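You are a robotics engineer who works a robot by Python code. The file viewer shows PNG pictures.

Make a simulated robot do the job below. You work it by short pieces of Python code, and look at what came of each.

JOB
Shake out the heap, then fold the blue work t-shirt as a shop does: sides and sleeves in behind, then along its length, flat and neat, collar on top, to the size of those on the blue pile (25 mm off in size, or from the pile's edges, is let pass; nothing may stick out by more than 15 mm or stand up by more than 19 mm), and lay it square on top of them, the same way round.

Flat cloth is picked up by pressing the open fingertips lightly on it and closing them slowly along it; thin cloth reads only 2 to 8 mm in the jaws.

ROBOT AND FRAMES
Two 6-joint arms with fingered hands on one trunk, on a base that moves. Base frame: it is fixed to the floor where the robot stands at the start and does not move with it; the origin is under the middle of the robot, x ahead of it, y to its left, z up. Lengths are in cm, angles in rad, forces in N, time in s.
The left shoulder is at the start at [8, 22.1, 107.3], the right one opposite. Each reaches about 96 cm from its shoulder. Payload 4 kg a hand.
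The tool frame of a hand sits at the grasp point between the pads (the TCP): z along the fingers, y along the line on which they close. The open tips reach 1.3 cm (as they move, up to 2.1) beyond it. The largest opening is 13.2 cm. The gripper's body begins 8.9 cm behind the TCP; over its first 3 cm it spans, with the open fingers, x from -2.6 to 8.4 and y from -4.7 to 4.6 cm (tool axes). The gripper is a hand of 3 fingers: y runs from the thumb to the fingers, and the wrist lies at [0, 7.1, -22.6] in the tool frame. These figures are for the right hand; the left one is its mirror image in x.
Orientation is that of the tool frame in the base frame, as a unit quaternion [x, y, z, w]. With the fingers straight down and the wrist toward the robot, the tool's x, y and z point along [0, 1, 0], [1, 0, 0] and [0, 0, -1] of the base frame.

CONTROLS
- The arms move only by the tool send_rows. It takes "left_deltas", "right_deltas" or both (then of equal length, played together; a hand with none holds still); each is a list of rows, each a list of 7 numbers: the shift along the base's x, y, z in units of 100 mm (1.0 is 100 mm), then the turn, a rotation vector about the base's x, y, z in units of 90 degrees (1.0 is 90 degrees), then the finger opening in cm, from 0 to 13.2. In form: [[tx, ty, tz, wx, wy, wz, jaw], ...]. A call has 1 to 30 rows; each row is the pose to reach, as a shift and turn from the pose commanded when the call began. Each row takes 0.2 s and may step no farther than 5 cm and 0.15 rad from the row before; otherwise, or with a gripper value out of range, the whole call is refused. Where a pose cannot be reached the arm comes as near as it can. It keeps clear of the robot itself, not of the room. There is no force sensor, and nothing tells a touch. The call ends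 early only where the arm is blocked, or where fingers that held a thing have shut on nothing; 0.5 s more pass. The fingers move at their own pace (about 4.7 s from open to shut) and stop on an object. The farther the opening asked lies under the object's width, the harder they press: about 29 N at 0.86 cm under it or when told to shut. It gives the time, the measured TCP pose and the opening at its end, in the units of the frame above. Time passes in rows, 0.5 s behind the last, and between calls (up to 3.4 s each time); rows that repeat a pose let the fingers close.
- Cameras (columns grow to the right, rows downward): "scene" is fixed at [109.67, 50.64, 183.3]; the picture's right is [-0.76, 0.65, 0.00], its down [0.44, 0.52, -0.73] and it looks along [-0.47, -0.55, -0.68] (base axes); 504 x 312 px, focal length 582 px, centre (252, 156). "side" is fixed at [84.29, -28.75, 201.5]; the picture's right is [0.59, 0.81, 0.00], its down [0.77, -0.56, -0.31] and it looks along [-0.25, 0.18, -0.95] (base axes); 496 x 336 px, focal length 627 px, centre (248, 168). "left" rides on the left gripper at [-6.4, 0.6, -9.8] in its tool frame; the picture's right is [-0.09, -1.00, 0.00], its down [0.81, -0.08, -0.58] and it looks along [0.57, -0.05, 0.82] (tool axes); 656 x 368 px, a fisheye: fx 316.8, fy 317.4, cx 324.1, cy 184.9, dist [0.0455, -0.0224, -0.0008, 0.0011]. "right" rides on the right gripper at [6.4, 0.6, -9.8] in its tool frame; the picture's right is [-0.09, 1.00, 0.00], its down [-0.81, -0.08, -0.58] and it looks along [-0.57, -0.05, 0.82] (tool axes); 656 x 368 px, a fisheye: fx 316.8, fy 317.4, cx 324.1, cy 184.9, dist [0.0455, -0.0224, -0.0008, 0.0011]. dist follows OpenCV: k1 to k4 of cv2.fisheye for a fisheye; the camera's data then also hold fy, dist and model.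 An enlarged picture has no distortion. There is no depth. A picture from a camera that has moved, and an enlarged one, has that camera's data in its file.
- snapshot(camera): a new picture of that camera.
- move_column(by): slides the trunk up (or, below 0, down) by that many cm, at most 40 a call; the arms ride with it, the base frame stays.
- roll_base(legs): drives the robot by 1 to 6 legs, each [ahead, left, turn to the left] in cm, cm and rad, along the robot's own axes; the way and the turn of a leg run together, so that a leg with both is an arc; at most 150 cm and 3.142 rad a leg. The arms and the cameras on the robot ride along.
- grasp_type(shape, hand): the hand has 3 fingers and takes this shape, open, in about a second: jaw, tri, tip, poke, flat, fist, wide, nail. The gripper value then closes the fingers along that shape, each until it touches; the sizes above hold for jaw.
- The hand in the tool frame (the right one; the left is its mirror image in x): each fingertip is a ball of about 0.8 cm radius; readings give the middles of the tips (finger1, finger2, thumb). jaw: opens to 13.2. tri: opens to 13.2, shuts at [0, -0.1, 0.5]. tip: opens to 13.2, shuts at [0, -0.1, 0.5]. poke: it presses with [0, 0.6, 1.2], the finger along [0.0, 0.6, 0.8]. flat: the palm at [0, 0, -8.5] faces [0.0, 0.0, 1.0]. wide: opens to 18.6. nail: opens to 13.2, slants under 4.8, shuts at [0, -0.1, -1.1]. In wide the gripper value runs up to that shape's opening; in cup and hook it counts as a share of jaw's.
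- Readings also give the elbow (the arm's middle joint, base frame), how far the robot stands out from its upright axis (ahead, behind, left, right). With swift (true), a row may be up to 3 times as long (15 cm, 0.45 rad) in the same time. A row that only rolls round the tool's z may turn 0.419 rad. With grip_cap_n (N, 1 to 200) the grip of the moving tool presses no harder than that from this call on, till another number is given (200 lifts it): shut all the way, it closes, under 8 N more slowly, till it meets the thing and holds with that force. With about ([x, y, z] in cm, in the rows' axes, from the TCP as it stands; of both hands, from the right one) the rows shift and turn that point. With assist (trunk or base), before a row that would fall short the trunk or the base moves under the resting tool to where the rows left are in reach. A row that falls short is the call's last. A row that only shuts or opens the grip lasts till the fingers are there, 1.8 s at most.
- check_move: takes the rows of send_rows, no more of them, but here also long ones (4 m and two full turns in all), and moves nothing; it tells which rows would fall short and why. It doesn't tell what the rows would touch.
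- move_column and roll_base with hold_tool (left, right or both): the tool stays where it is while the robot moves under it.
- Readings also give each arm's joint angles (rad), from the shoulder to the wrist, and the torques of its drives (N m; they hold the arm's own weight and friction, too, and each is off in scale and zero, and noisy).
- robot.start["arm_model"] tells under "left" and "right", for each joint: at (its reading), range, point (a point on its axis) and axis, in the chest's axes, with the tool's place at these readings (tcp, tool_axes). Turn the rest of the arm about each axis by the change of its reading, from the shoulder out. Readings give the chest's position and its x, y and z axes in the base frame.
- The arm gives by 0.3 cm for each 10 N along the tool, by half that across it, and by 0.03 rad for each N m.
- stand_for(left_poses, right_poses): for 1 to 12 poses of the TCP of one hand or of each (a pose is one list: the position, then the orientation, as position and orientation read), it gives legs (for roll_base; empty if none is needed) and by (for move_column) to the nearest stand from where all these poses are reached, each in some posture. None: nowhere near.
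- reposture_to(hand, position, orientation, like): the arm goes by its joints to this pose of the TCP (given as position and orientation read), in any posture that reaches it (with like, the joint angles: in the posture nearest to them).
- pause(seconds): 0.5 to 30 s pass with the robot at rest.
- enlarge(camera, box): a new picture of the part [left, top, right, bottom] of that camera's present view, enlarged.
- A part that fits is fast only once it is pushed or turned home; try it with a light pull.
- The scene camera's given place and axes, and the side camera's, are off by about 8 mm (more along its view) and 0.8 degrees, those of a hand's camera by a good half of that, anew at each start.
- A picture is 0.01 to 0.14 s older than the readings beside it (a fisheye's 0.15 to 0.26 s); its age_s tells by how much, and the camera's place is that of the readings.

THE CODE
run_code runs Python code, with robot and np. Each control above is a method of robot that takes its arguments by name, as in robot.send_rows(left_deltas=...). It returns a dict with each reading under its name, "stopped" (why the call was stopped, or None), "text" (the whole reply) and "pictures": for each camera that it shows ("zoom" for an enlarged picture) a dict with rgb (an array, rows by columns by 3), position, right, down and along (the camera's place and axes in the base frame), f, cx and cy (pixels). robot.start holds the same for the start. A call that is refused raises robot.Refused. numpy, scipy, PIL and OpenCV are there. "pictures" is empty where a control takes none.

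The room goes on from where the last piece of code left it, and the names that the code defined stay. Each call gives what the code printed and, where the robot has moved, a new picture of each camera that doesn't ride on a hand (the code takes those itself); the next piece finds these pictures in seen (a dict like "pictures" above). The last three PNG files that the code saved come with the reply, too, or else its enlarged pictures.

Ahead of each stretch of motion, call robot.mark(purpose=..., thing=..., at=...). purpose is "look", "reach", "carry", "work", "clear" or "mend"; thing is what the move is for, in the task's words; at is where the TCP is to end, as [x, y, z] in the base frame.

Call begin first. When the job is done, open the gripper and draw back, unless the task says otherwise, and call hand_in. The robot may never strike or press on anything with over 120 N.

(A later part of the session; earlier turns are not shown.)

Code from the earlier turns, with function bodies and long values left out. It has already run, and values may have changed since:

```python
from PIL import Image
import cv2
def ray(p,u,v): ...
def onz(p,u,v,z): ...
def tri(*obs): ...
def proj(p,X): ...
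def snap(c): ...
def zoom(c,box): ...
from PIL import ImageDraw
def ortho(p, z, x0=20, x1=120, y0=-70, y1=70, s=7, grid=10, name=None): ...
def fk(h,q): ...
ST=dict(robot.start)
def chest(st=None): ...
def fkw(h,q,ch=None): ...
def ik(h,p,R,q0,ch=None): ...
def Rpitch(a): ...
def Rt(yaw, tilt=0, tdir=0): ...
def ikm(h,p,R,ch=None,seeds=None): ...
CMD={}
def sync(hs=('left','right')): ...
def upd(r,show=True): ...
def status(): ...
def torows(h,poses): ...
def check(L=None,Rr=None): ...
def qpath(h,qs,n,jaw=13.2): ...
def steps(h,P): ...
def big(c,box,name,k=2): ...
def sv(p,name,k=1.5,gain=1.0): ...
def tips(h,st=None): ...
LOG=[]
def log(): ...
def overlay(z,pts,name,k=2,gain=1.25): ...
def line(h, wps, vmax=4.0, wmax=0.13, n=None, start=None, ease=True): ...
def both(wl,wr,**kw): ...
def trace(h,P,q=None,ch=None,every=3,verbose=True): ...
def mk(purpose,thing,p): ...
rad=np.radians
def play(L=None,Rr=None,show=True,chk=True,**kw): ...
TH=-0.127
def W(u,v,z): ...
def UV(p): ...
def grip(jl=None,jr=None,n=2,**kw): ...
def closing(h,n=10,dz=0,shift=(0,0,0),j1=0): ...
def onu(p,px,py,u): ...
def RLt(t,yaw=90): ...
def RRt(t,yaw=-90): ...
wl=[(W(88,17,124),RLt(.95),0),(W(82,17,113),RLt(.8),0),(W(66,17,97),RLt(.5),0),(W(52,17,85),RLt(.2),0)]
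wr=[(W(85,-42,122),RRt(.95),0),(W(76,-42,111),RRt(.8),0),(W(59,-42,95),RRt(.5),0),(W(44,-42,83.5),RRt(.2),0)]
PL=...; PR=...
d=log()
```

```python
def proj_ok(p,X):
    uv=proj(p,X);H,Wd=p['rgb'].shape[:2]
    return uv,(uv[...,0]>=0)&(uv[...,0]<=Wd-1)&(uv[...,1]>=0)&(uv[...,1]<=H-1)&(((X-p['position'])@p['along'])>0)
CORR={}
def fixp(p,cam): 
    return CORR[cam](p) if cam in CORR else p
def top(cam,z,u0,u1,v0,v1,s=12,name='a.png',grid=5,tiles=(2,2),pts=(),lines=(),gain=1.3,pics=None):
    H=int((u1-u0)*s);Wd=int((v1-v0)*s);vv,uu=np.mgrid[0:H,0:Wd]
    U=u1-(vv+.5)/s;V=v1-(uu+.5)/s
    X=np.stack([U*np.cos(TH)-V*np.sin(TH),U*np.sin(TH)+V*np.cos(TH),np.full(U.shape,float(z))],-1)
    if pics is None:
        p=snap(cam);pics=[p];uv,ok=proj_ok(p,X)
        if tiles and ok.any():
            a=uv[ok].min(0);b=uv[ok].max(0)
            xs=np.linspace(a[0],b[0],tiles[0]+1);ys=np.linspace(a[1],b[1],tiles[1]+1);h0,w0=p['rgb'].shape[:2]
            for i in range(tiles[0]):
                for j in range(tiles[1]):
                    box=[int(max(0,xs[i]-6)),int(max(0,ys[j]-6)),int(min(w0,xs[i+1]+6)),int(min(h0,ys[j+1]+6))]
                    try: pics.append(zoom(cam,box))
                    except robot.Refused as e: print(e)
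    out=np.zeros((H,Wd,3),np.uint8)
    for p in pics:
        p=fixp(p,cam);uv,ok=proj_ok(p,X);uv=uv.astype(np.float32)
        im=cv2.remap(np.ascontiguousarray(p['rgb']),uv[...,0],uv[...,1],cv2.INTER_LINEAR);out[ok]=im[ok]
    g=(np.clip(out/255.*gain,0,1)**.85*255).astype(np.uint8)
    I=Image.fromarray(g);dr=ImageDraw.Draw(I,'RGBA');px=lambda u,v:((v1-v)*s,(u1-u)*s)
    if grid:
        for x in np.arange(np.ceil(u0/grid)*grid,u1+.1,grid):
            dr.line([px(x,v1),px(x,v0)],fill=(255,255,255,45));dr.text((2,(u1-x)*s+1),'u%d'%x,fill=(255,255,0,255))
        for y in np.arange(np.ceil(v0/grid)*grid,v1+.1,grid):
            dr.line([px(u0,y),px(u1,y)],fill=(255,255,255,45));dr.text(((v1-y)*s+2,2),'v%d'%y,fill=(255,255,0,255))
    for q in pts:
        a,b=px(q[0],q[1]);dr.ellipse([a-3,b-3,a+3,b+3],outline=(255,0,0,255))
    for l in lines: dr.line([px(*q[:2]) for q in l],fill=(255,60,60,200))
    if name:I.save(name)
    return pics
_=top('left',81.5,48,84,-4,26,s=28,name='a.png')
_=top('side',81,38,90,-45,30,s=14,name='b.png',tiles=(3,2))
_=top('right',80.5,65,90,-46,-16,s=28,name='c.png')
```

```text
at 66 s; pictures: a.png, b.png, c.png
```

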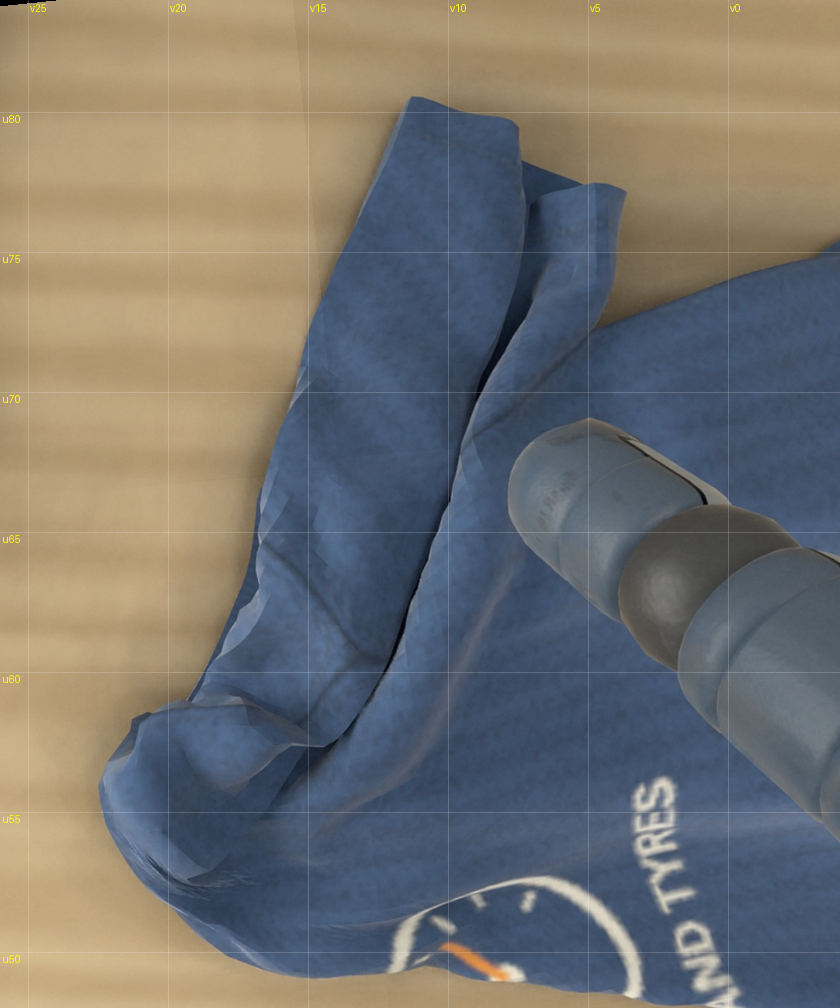

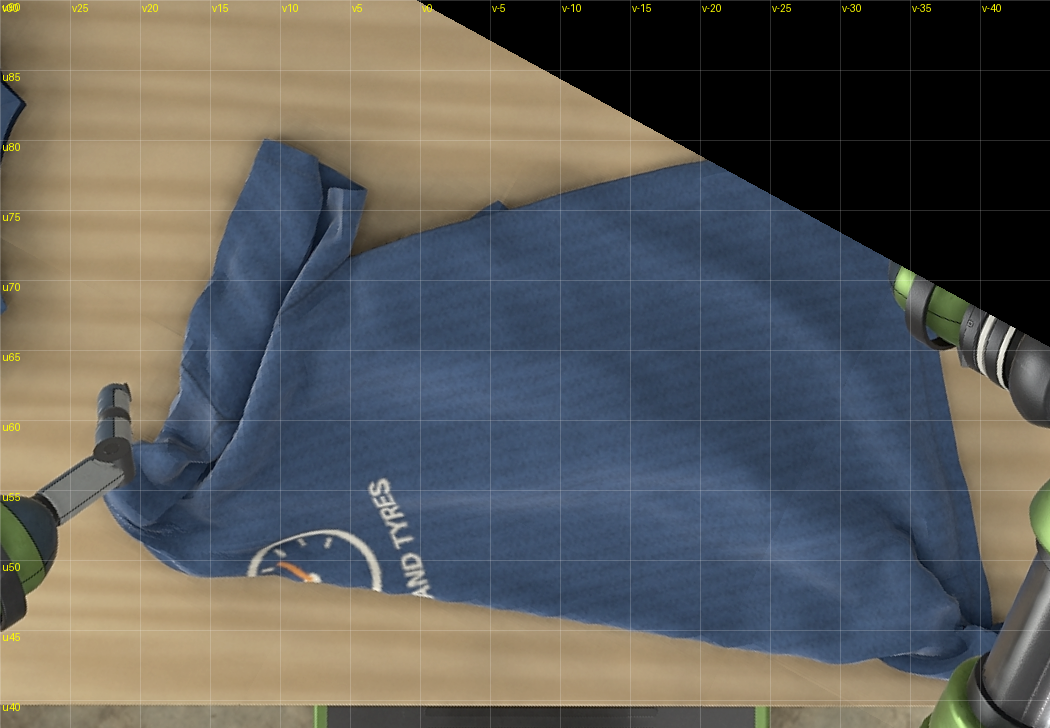

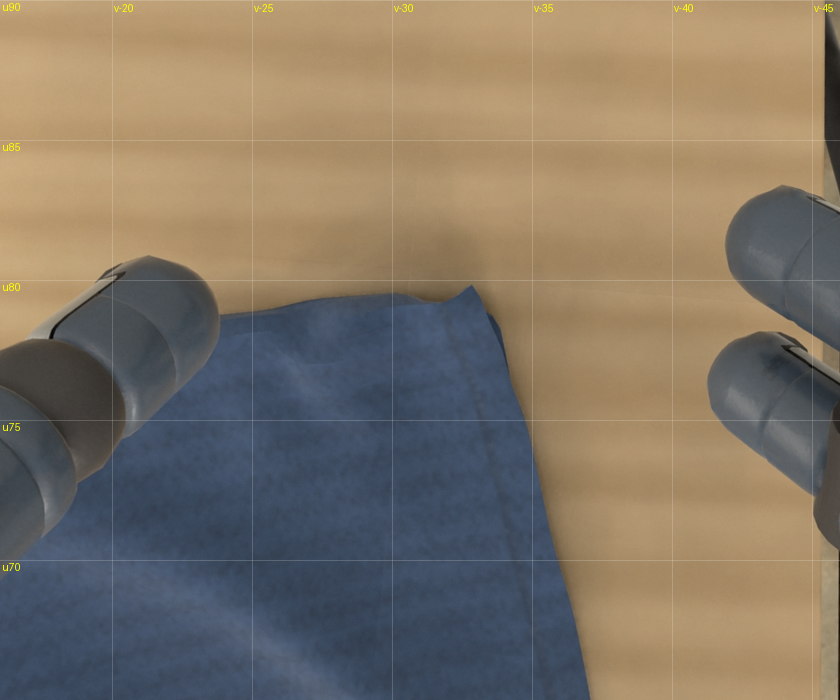

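```python
RL=RLt(.2,80);RR=RRt(.2,-80)
PL,PR=both([(W(65.6,16.9,86),RL,4.6),(W(65.6,16.9,81.2),RL,4.6)],[(W(77.9,-33.3,86),RR,4.6),(W(77.9,-33.3,81.1),RR,4.6)],vmax=2.5)
trace('left',PL);trace('right',PR)
mk('reach','far shoulder and hem corner of the blue work t-shirt',PR[-1][0])
r=play(PL,PR);d=log();sv(d['L'],'l.png');sv(d['R'],'r.png')
def tipsuv(h): return np.array([UV(t) for t in tips(h)])
print(tipsuv('left'),tipsuv('right'),ST['left_joint torques'],ST['right_joint torques'])
```

```text
left worst 0.0 qend [ 0.16  0.09  0.    1.46  0.68 -1.61  1.17] []
right worst 0.0 qend [ 0.24  0.53  0.    0.81  0.68 -1.51  0.97] []
left [67.22, 8.37, 81.76] w 4.73 q [ 0.17  0.08  0.    1.48  0.7  -1.61  1.18] cmd [67.21  8.46 81.2 ]
right [73.07, -42.99, 81.66] w 4.72 q [ 0.25  0.53  0.    0.83  0.68 -1.52  0.98] cmd [ 73.05 -42.9   81.1 ]
t 68.3 chest [12.94, -6.37, 145.34] base [12.74, -6.6, -0.134]
[[67.43 19.65 81.65]
 [65.07 20.04 81.14]
 [65.12 13.72 81.39]] [[ 79.73 -36.27  81.5 ]
 [ 77.38 -36.71  80.99]
 [ 77.45 -30.23  81.19]] [0.93, 6.12, -0.01, 2.61, -1.06, -0.09, 0.13] [0.81, 8.15, -0.07, 2.29, -0.52, 0.47, -0.24]
at 68 s; pictures: scene, side, l.png, r.png
```

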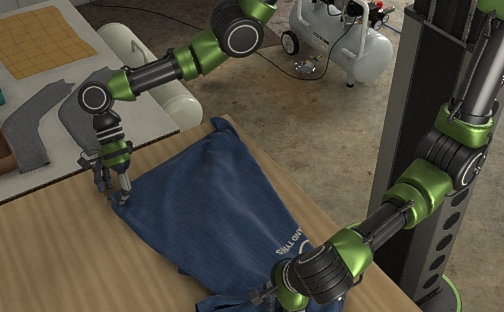

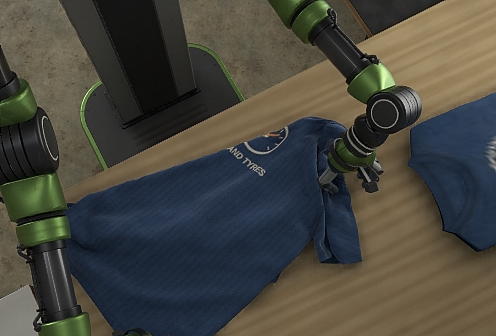

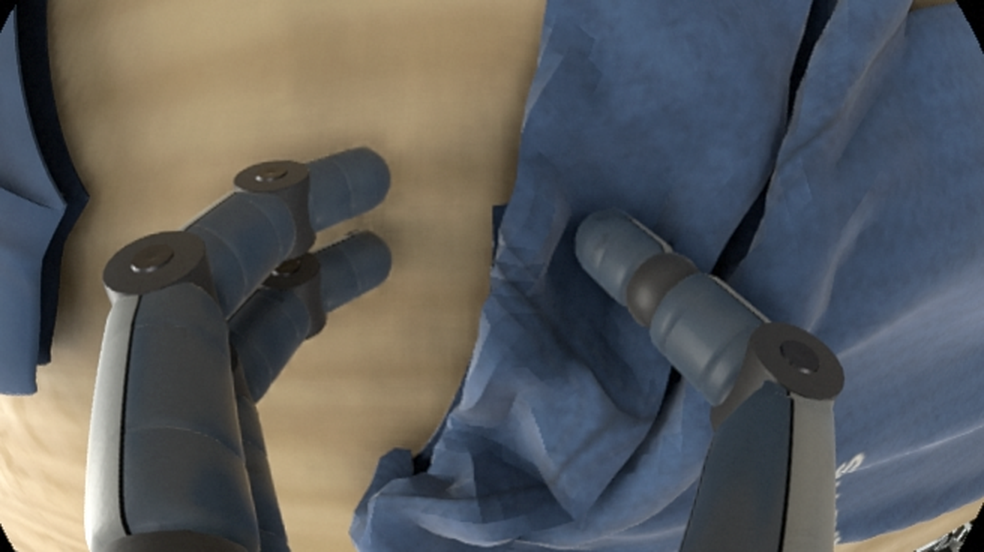

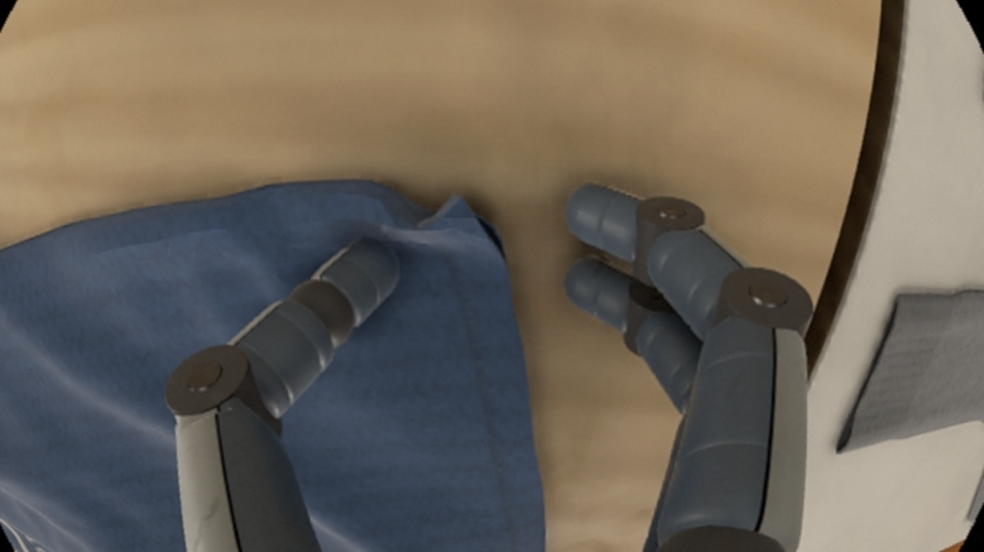

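```python
d=LOG[-1]
z=zoom('left',[250,60,420,330]);overlay(z,[],'a.png',1.5)
print(UV(onz(d['L'],493/1.5,207/1.5,80.4)),UV(onz(d['L'],505/1.5,207/1.5,80.4)))
z=zoom('scene',[185,265,290,312]);overlay(z,[],'b.png',2)
```

```text
[66.58 16.54 80.4 ] [66.55 16.22 80.4 ]
at 68 s; pictures: a.png, b.png
```

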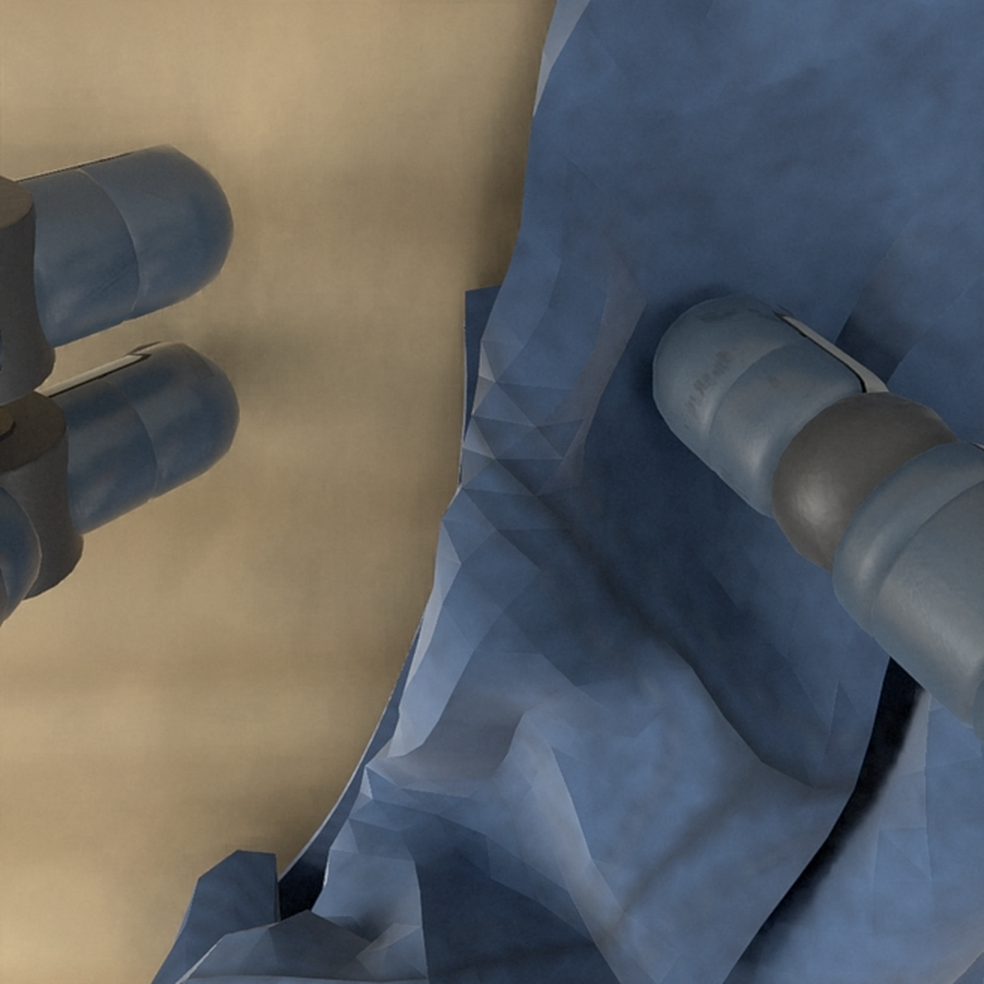

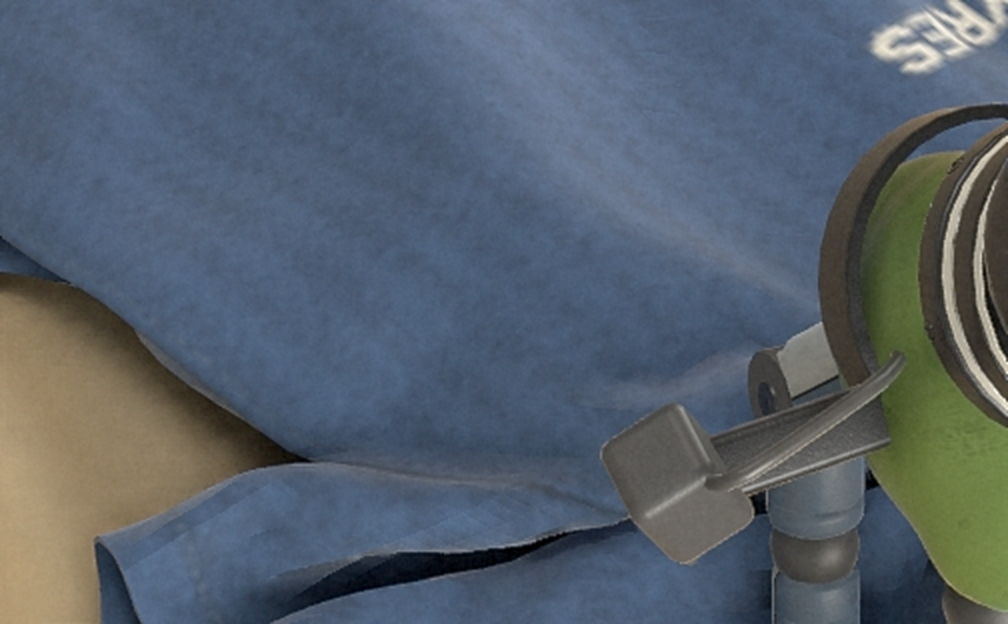

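```python
RL=RLt(.2,76)
mk('reach','far shoulder of the blue work t-shirt',W(70.3,15.7,81.5))
r=play(line('left',[(W(66,16.9,83.3),None,4.6),(W(70,15.8,83.3),RL,4.6),(W(70.3,15.7,81.4),RL,4.6)],vmax=2),[(W(77.9,-33.3,81.4),RR,4.6)],show=False)
def pinch(h,f=1.0,n=9,dz=0,wend=0.8):
    # close while shifting toward the thumb (f=1: thumb stands still; f=-1: fingers stand still)
    p,R,j=CMD[h];y=R[:,1].copy();y[2]=0;y/=np.linalg.norm(y);out=[]
    for i in range(n):
        w=j*(1-(i+1)/n);out.append((p-y*f*(j-max(w,wend))/2+np.array([0,0,dz])*(i+1)/n,R,w))
    return out+[out[-1]]*2
mk('work','pinch shoulder and hem corner of the blue work t-shirt',CMD['right'][0])
r=play(pinch('left',.8),pinch('right',.8),chk=False);d=log();sv(d['L'],'l.png');sv(d['R'],'r.png');print(tipsuv('left'),tipsuv('right'))
```

```text
left [71.21, 5.2, 81.5] w 0.74 q [ 0.08  0.2   0.    1.32  0.67 -1.58  1.17] cmd [71.18  5.25 81.4 ]
right [72.95, -41.45, 81.46] w 0.71 q [ 0.22  0.49  0.    0.89  0.68 -1.53  1.02] cmd [ 72.99 -41.38  81.4 ]
t 73.4 chest [13.23, -6.41, 145.28] base [12.74, -6.6, -0.134]
[[71.3  14.45 81.47]
 [69.04 15.23 81.01]
 [69.8  13.73 81.63]] [[ 78.98 -32.44  81.44]
 [ 76.59 -32.61  81.04]
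 [ 77.51 -31.48  81.42]]
at 73 s; pictures: scene, side, l.png, r.png
```

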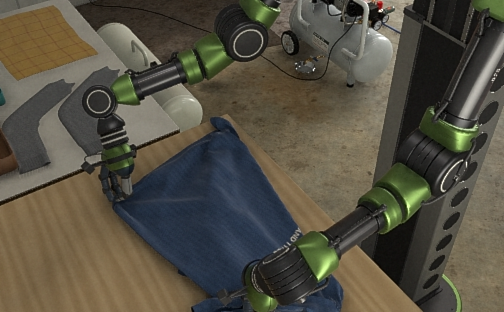

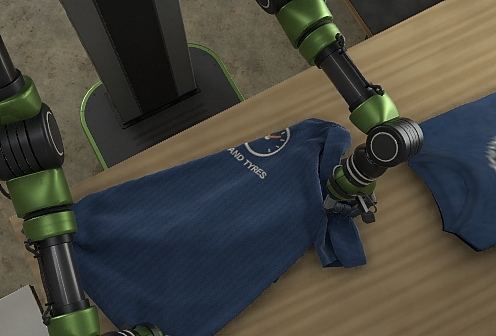

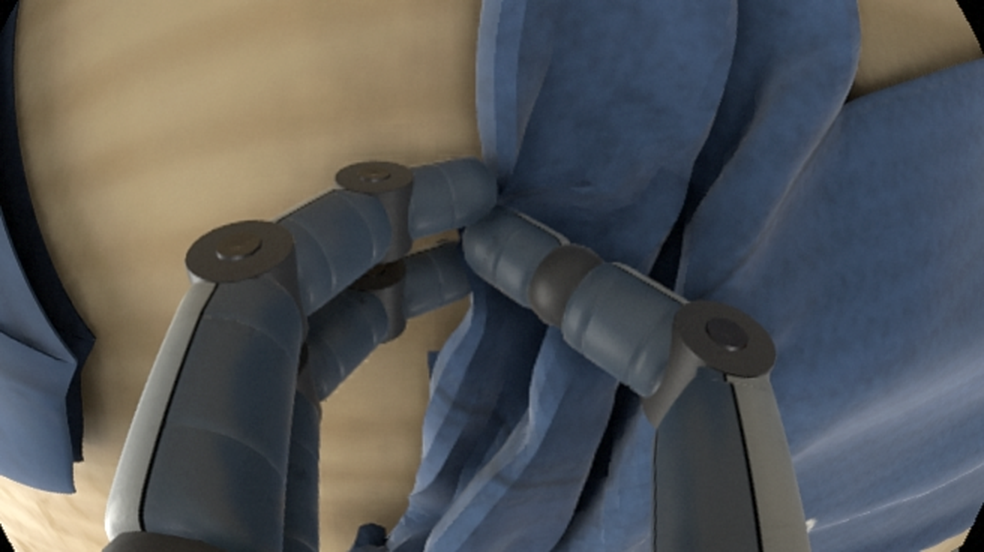

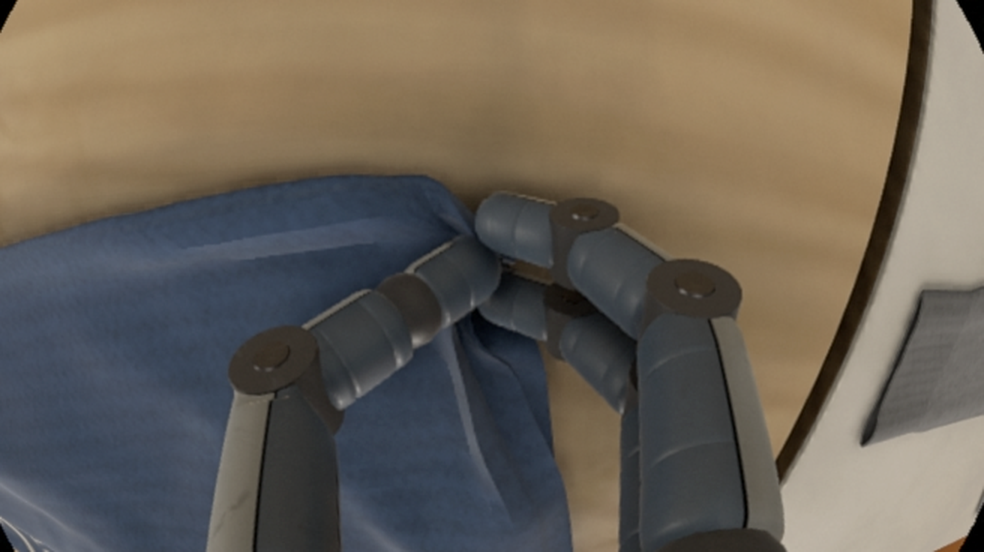

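```python
mk('work','lift the blue work t-shirt by its side',W(84,-36,100))
PL,PR=both([(W(71,14.5,86),RLt(.25,76),0),(W(80,16,103),RLt(.6,80),0)],[(W(78,-32,86),RRt(.25,-80),0),(W(83,-36,100),RRt(.6,-80),0)],vmax=2.5)
r=play(PL,PR);d=log();sv(d['L'],'l.png');sv(d['R'],'r.png')
```

```text
left [81.46, 5.66, 103.03] w 0.34 q [ 0.12  0.29  0.    1.75  0.74 -1.65  1.27] cmd [ 81.38   5.74 103.  ]
right [77.76, -46.26, 99.96] w 0.32 q [ 0.31  0.4   0.    1.48  0.79 -1.66  1.04] cmd [ 77.77 -46.22 100.  ]
t 76.4 chest [13.35, -6.45, 145.27] base [12.74, -6.6, -0.134]
at 77 s; pictures: scene, side, l.png, r.png
```

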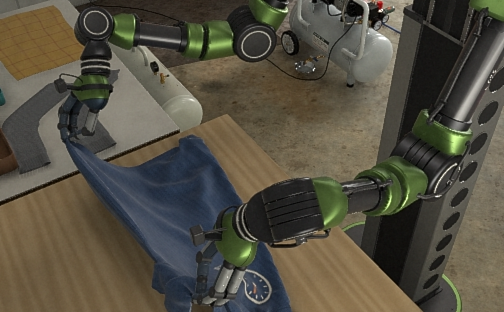

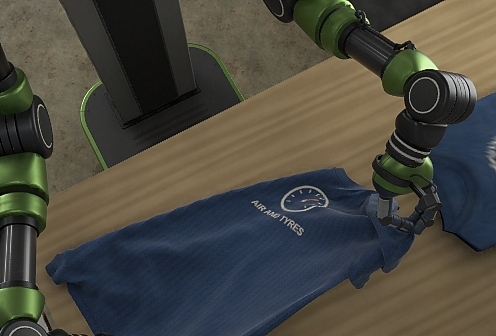

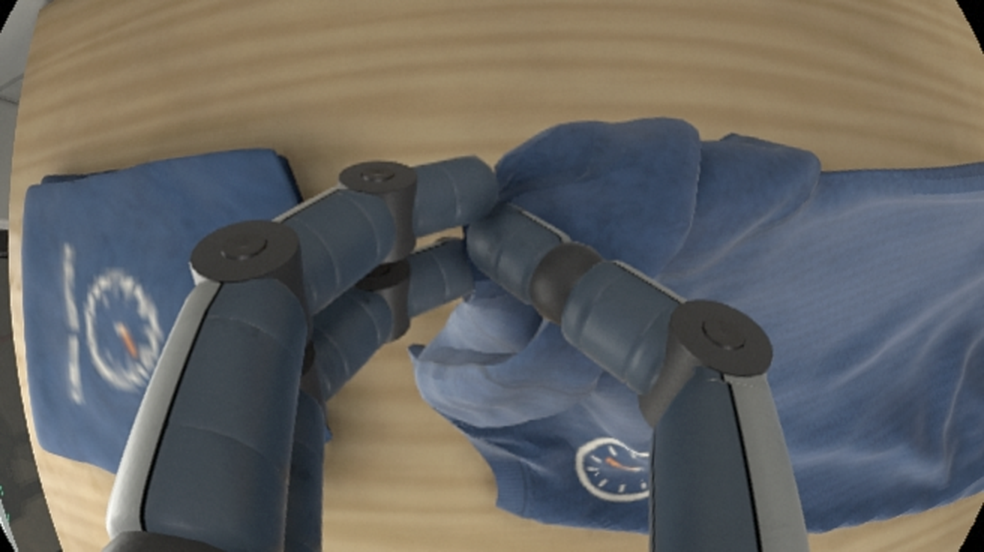

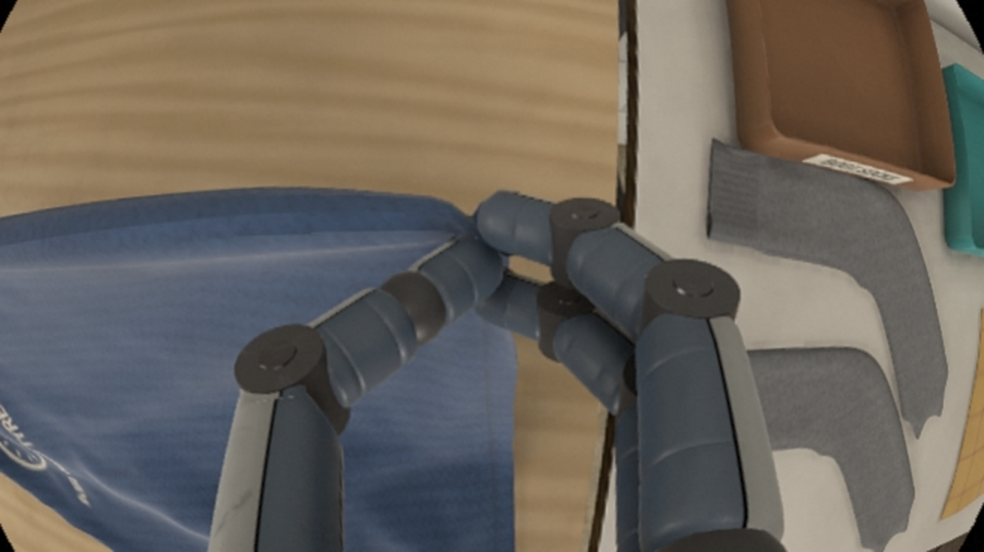

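```python
mk('work','lift the blue work t-shirt by its side',W(98,-38.5,140))
PL,PR=both([(W(90,16,124),RLt(.95,82),0),(W(98,16,143),RLt(1.25,85),0)],[(W(91,-37.5,121),RRt(.95,-82),0),(W(98,-38.5,140),RRt(1.25,-85),0)],vmax=3)
trace('left',PL);trace('right',PR)
r=play(PL,PR);d=log();sv(d['L'],'l.png');sv(d['R'],'r.png')
```

```text
left worst 0.0 qend [ 0.11  0.91  0.    1.6   0.8  -1.43  1.26] []
right worst 0.0 qend [ 0.32  0.91  0.    1.47  1.   -1.47  1.07] []
left [99.3, 3.33, 142.98] w 0.32 q [ 0.11  0.91  0.    1.61  0.8  -1.44  1.26] cmd [ 99.24   3.46 143.  ]
right [92.37, -50.69, 139.89] w 0.34 q [ 0.33  0.91  0.    1.49  1.   -1.48  1.08] cmd [ 92.33 -50.6  140.  ]
t 81.2 chest [13.52, -6.49, 145.27] base [12.74, -6.6, -0.134]
at 81 s; pictures: scene, side, l.png, r.png
```

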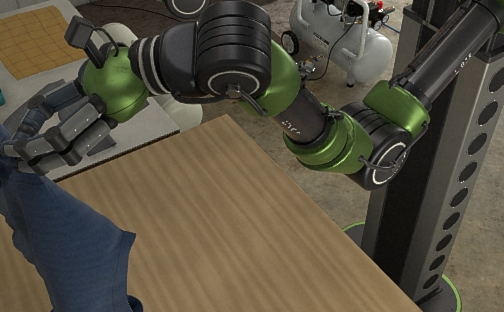

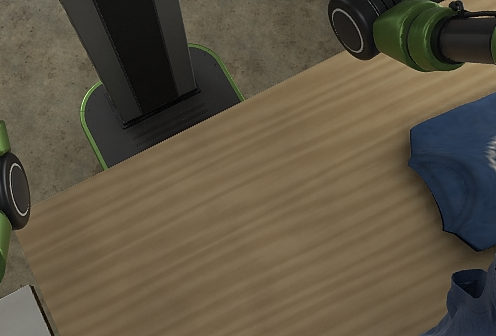

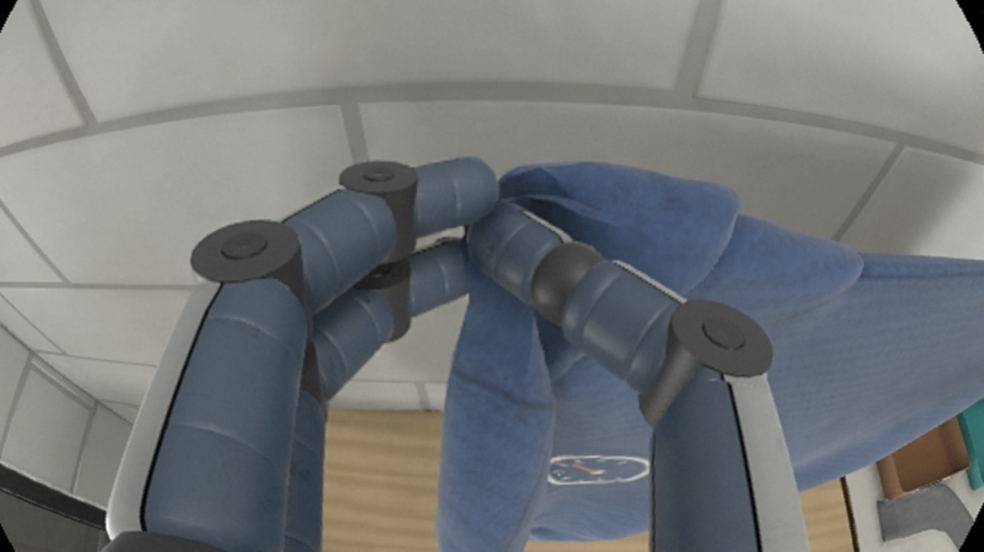

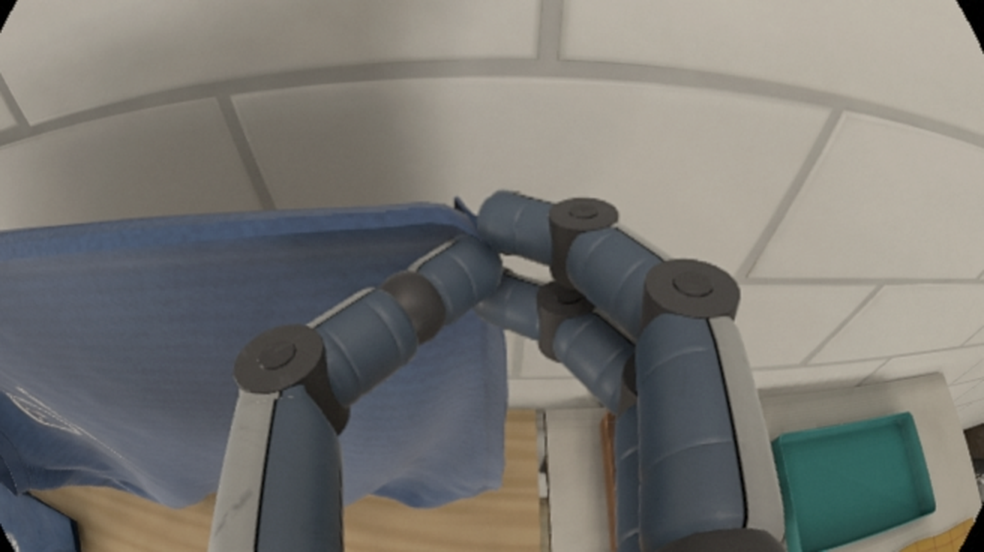

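```python
z=zoom('scene',[0,130,200,312]);overlay(z,[],'a.png',2)
z=zoom('side',[396,236,496,336]);overlay(z,[],'b.png',2)
z=zoom('right',[0,200,180,368]);overlay(z,[],'c.png',1.5)
d=LOG[-1]
print(UV(tri((d['S'],135,234),(d['L'],470/1.5,560/1.5))[0]))
```

```text
[ 90.59  17.09 126.86]
at 82 s; pictures: a.png, b.png, c.png
```

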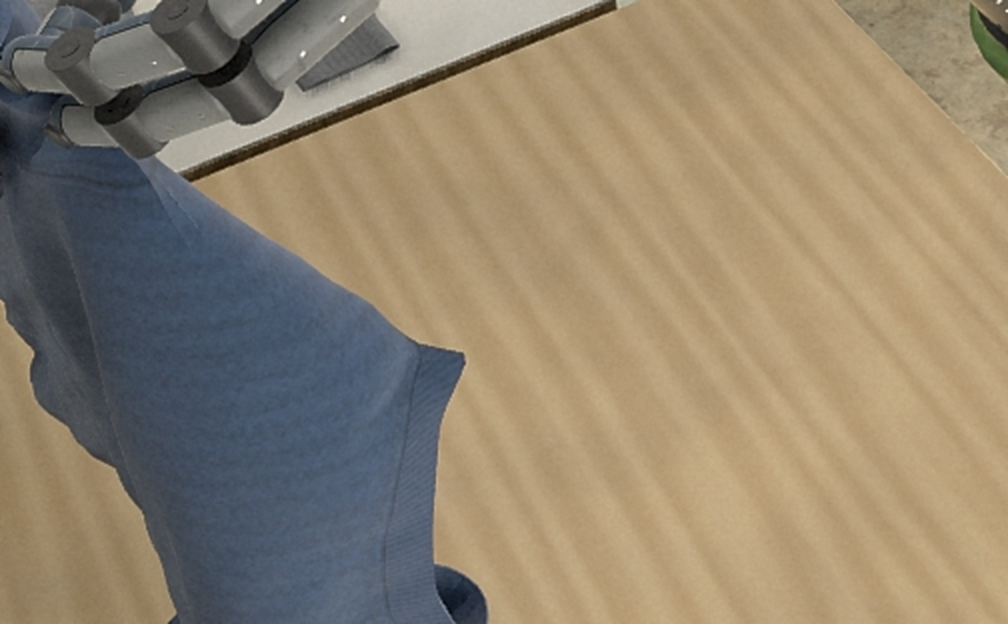

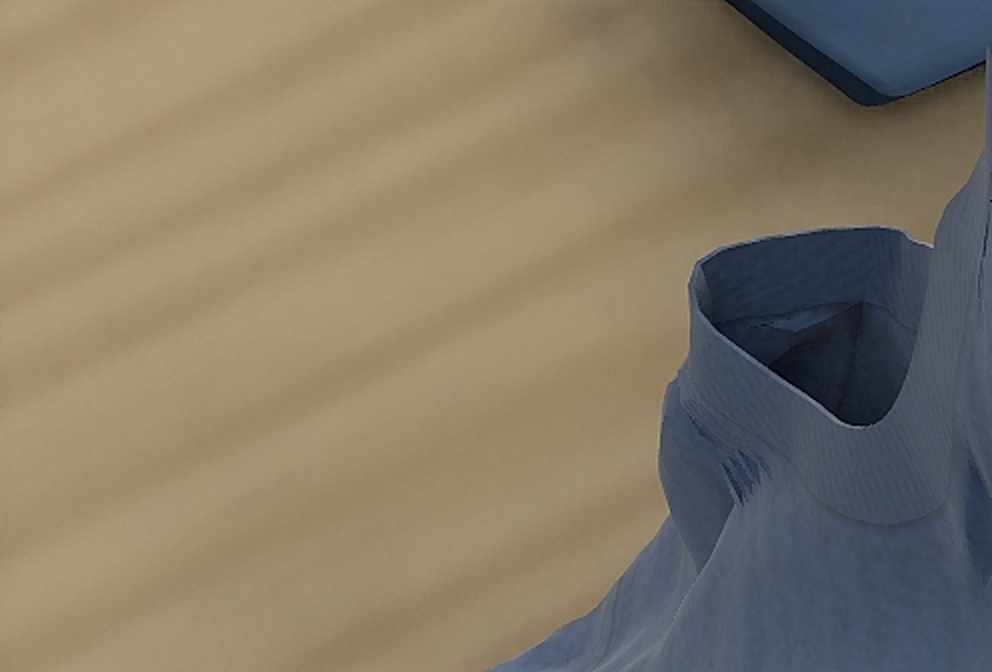

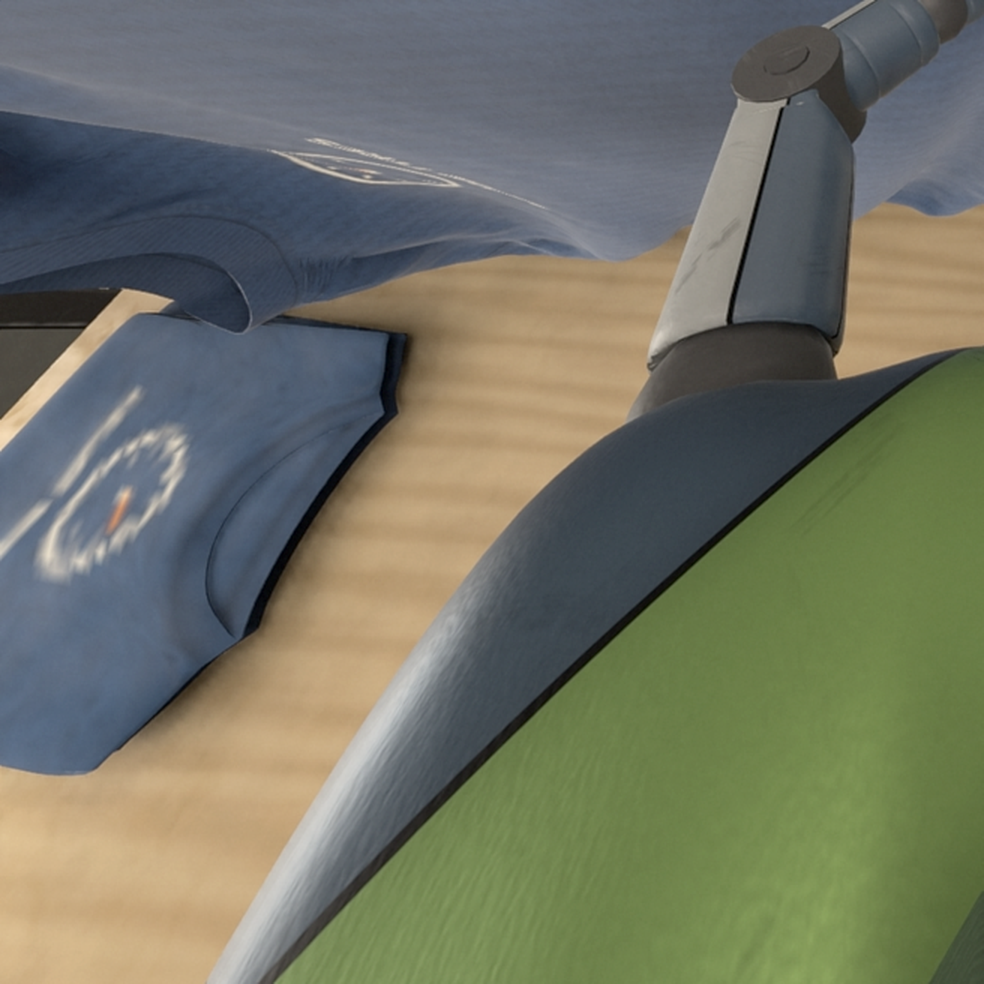

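```python
wl=[(W(102,23,139),RLt(1.25,85),0),(W(85,24,123),RLt(1.05,85),0),(W(70,20,109),RLt(.9,85),0)]
wr=[(W(103,-32,136),RRt(1.25,-85),0),(W(88,-31,120),RRt(1.05,-85),0),(W(73,-35,106),RRt(.9,-85),0)]
PL,PR=both(wl,wr,vmax=3);trace('left',PL);trace('right',PR)
mk('work','lay the blue work t-shirt face down',W(45,-39,83))
r=play(PL,PR);d=log();sv(d['L'],'l.png');sv(d['R'],'r.png')
```

```text
left worst 0.0 qend [ 0.31 -0.06  0.    2.22  0.9  -1.57  1.13] []
right worst 0.0 qend [ 0.42  0.04  0.    2.02  0.95 -1.59  0.98] []
left [72.03, 10.91, 109.05] w 0.06 q [ 0.31 -0.05  0.    2.22  0.9  -1.57  1.13] cmd [ 71.97  10.97 109.  ]
right [67.97, -43.97, 105.93] w 0.0 q [ 0.42  0.04  0.    2.02  0.96 -1.59  0.98] cmd [ 67.98 -43.96 106.  ]
t 88.0 chest [13.2, -6.4, 145.27] base [12.74, -6.6, -0.134]
at 88 s; pictures: scene, side, l.png, r.png
```

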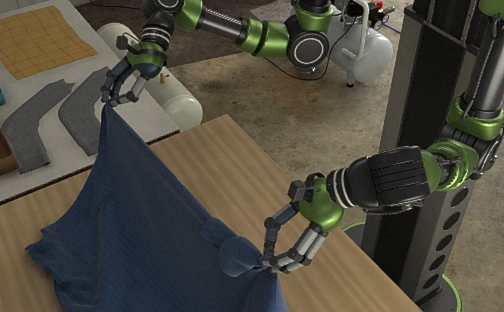

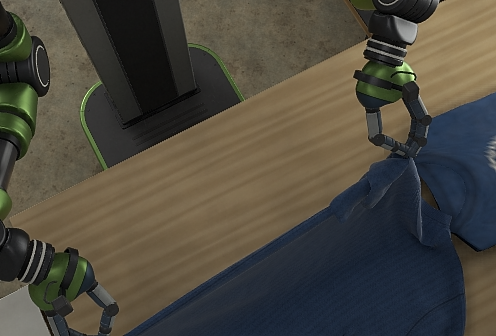

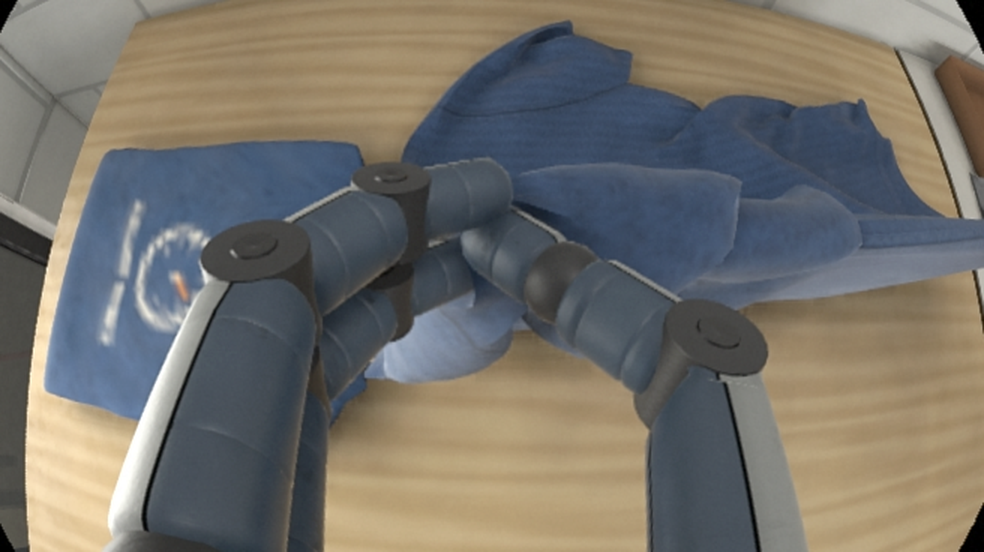

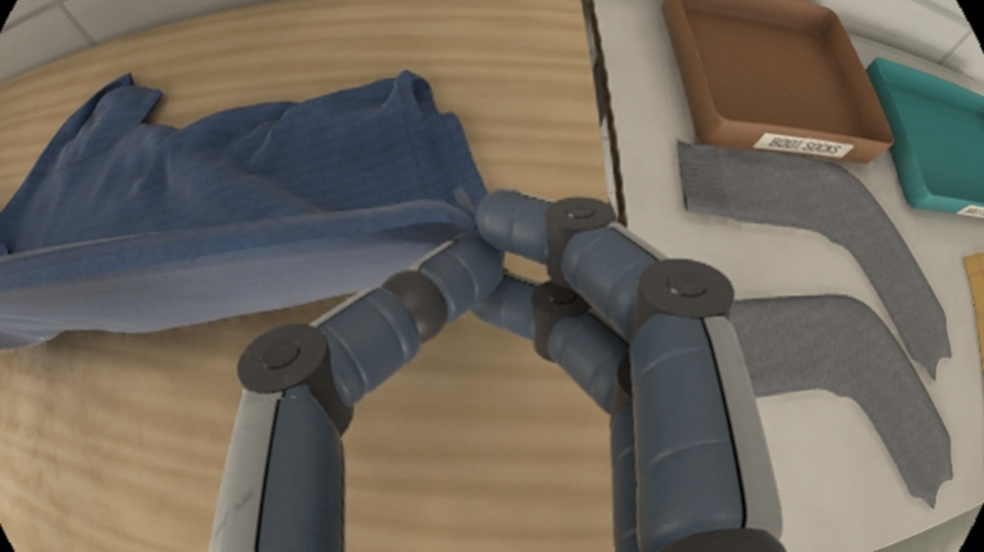

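```python
wl=[(W(56,16.5,96),RLt(.8,85),0),(W(42,15.5,84.5),RLt(.7,85),0)]
wr=[(W(59,-38,94),RRt(.8,-83),0),(W(45,-39,83.5),RRt(.7,-80),0)]
PL,PR=both(wl,wr,vmax=2.5);trace('left',PL);trace('right',PR)
r=play(PL,PR);d=log();sv(d['L'],'l.png');sv(d['R'],'r.png')
_=top('side',80.7,35,105,-47,35,s=12,name='b.png',tiles=(3,2))
```

```text
left worst 0.0 qend [ 0.7  -0.77  0.    2.05  0.9  -1.45  0.33] []
right worst 0.0 qend [ 1.09 -0.42  0.    1.87  0.75 -1.87  0.12] []
Traceback (most recent call last):
  File "code42", line 5, in <module>
    r=play(PL,PR);d=log();sv(d['L'],'l.png');sv(d['R'],'r.png')
  File "code19", line 10, in play
    if 'fall short' in r['text']: raise RuntimeError('CHECK n=%d: '%n+r['text'][:700])
                                  ^^^^^^^^^^^^^^^^^^^^^^^^^^^^^^^^^^^^^^^^^^^^^^^^^^^^
RuntimeError: CHECK n=16: left hand would fall short: row 7, 8, 9, 10, 11, 12, 13, 14, 15, 16 (row 7: the arm would meet the robot's body; short by 1.9 cm and 0.017 rad; the last pose is in reach with the trunk moved by -70.0 cm; with assist the robot looks for a place from which the rows are in reach)
left fingertips at the last pose, as now bent (base frame): [[44.8, 10.0, 85.1], [43.2, 10.9, 83.4], [43.6, 9.7, 84.4]]
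right fingertips at the last pose, as now bent (base frame): [[41.0, -45.2, 83.9], [39.0, -44.8, 82.5], [39.8, -44.2, 83.3]]
at 88 s; pictures: scene, side
```

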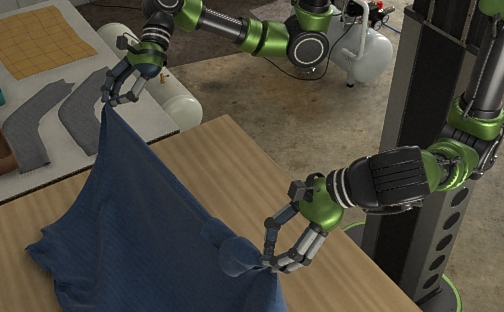

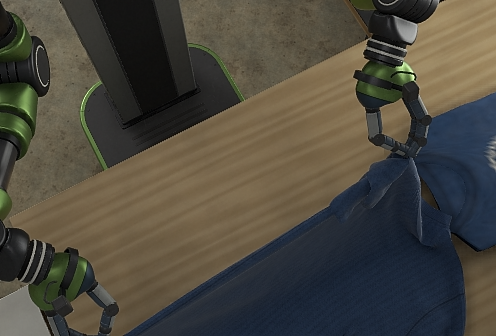

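```python
def ok(L=None,Rr=None,verbose=True):
    P={h:list(v) for h,v in(('left',L),('right',Rr)) if v}
    n=max(len(v) for v in P.values())
    for h in P: P[h]+= [P[h][-1]]*(n-len(P[h]))
    idx=np.unique(np.round(np.linspace(0,n-1,min(n,30))).astype(int))
    r=robot.check_move(**{h+'_deltas':torows(h,[P[h][i] for i in idx]) for h in P})
    bad=[l[:170] for l in r['text'].split('\n') if 'fall short' in l]
    if verbose and bad: print(bad)
    return not bad
good=None
for yaw,t,tr in[(90,.25,.6),(105,.2,.6),(120,.15,.5),(75,.3,.5)]:
    wl=[(W(56,16.5,96),RLt(.5,(85+yaw)/2),0),(W(42.5,15.5,84.5),RLt(t,yaw),0)]
    wr=[(W(59,-38,94),RRt(.7,-83),0),(W(45.5,-39,83.5),RRt(tr,-80),0)]
    PL,PR=both(wl,wr,vmax=2.5);trace('left',PL);trace('right',PR)
    if ok(PL,PR): good=(yaw,t,tr);break
print(good)
if good:
    r=play(PL,PR);d=log();sv(d['L'],'l.png');sv(d['R'],'r.png')
    _=top('side',80.7,35,105,-47,35,s=12,name='b.png',tiles=(3,2))
```

```text
left worst 0.0 qend [ 0.33 -0.59  0.    2.11  0.73 -1.56  1.12] []
right worst 0.0 qend [ 1.   -0.4   0.    1.89  0.72 -1.87  0.26] []
["left hand would fall short: row 11, 12, 13, 14, 15, 16 (row 11: the arm would meet the robot's body; short by 0.9 cm and 0.017 rad; no clear posture reaches the last pose"]
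left worst 0.0 qend [ 0.33 -0.61  0.    2.11  0.77 -1.42  1.34] []
right worst 0.0 qend [ 1.   -0.4   0.    1.89  0.72 -1.87  0.26] []
["left hand would fall short: row 11, 12, 13, 14, 15, 16 (row 11: the arm would meet the robot's body; short by 2.4 cm and 0.052 rad; no clear posture reaches the last pose"]
left worst 0.0 qend [ 0.3  -0.64  0.    2.12  0.76 -1.26  1.59] []
right worst 0.0 qend [ 0.93 -0.37  0.    1.91  0.68 -1.9   0.39] []
["left hand would fall short: row 10, 11, 12, 13, 14, 15, 16 (row 10: the arm would meet the robot's body; short by 0.9 cm and 0.017 rad; no clear posture reaches the last "]
left worst 0.0 qend [ 0.31 -0.58  0.    2.11  0.66 -1.66  0.92] []
right worst 0.0 qend [ 0.93 -0.37  0.    1.91  0.68 -1.9   0.39] []
["left hand would fall short: row 12, 13, 14, 15, 16 (row 12: the arm would meet the robot's body; short by 1.3 cm and 0.017 rad; no clear posture reaches the last pose fro"]
None
at 88 s; pictures: scene, side
```

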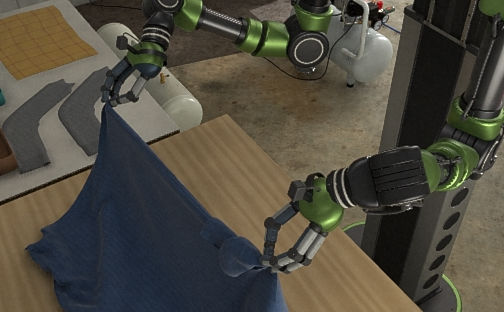

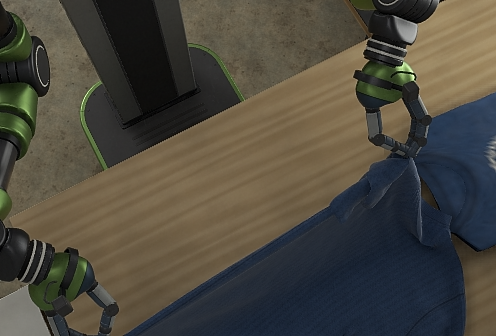

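```python
def Rg(yaw,tu=0,tv=0):
    # yaw in degrees in table axes; fingers lean by tu away from the robot and by tv to the left
    return Rt(rad(yaw)+TH,np.hypot(tu,tv),TH+np.arctan2(tv,tu))
good=None
for yaw,tu,tv in[(80,.4,.22),(70,.45,.2),(80,.35,.35),(60,.5,.25)]:
    wl=[(W(56,16.5,96),Rg((85+yaw)/2,.6,tv*.6),0),(W(42.5,15.5,84.5),Rg(yaw,tu,tv),0)]
    wr=[(W(59,-38,94),RRt(.7,-83),0),(W(45.5,-39,83.5),RRt(.6,-80),0)]
    PL,PR=both(wl,wr,vmax=2.5);trace('left',PL)
    if ok(PL,PR): good=(yaw,tu,tv);break
print(good)
if good:
    r=play(PL,PR);d=log();sv(d['L'],'l.png');sv(d['R'],'r.png')
    _=top('side',80.7,35,105,-47,35,s=12,name='b.png',tiles=(3,2))
```

```text
left worst 0.0 qend [ 0.01 -0.68  0.    2.16  0.49 -1.27  1.16] []
(80, 0.4, 0.22)
left [44.13, 9.97, 84.56] w 0.03 q [ 0.   -0.69  0.    2.16  0.49 -1.26  1.17] cmd [44.12  9.99 84.5 ]
right [40.23, -44.51, 83.46] w 0.0 q [ 1.   -0.4   0.    1.89  0.72 -1.87  0.26] cmd [ 40.19 -44.45  83.5 ]
t 92.8 chest [12.98, -6.37, 145.27] base [12.74, -6.6, -0.134]
at 93 s; pictures: scene, side, l.png, r.png, b.png
```

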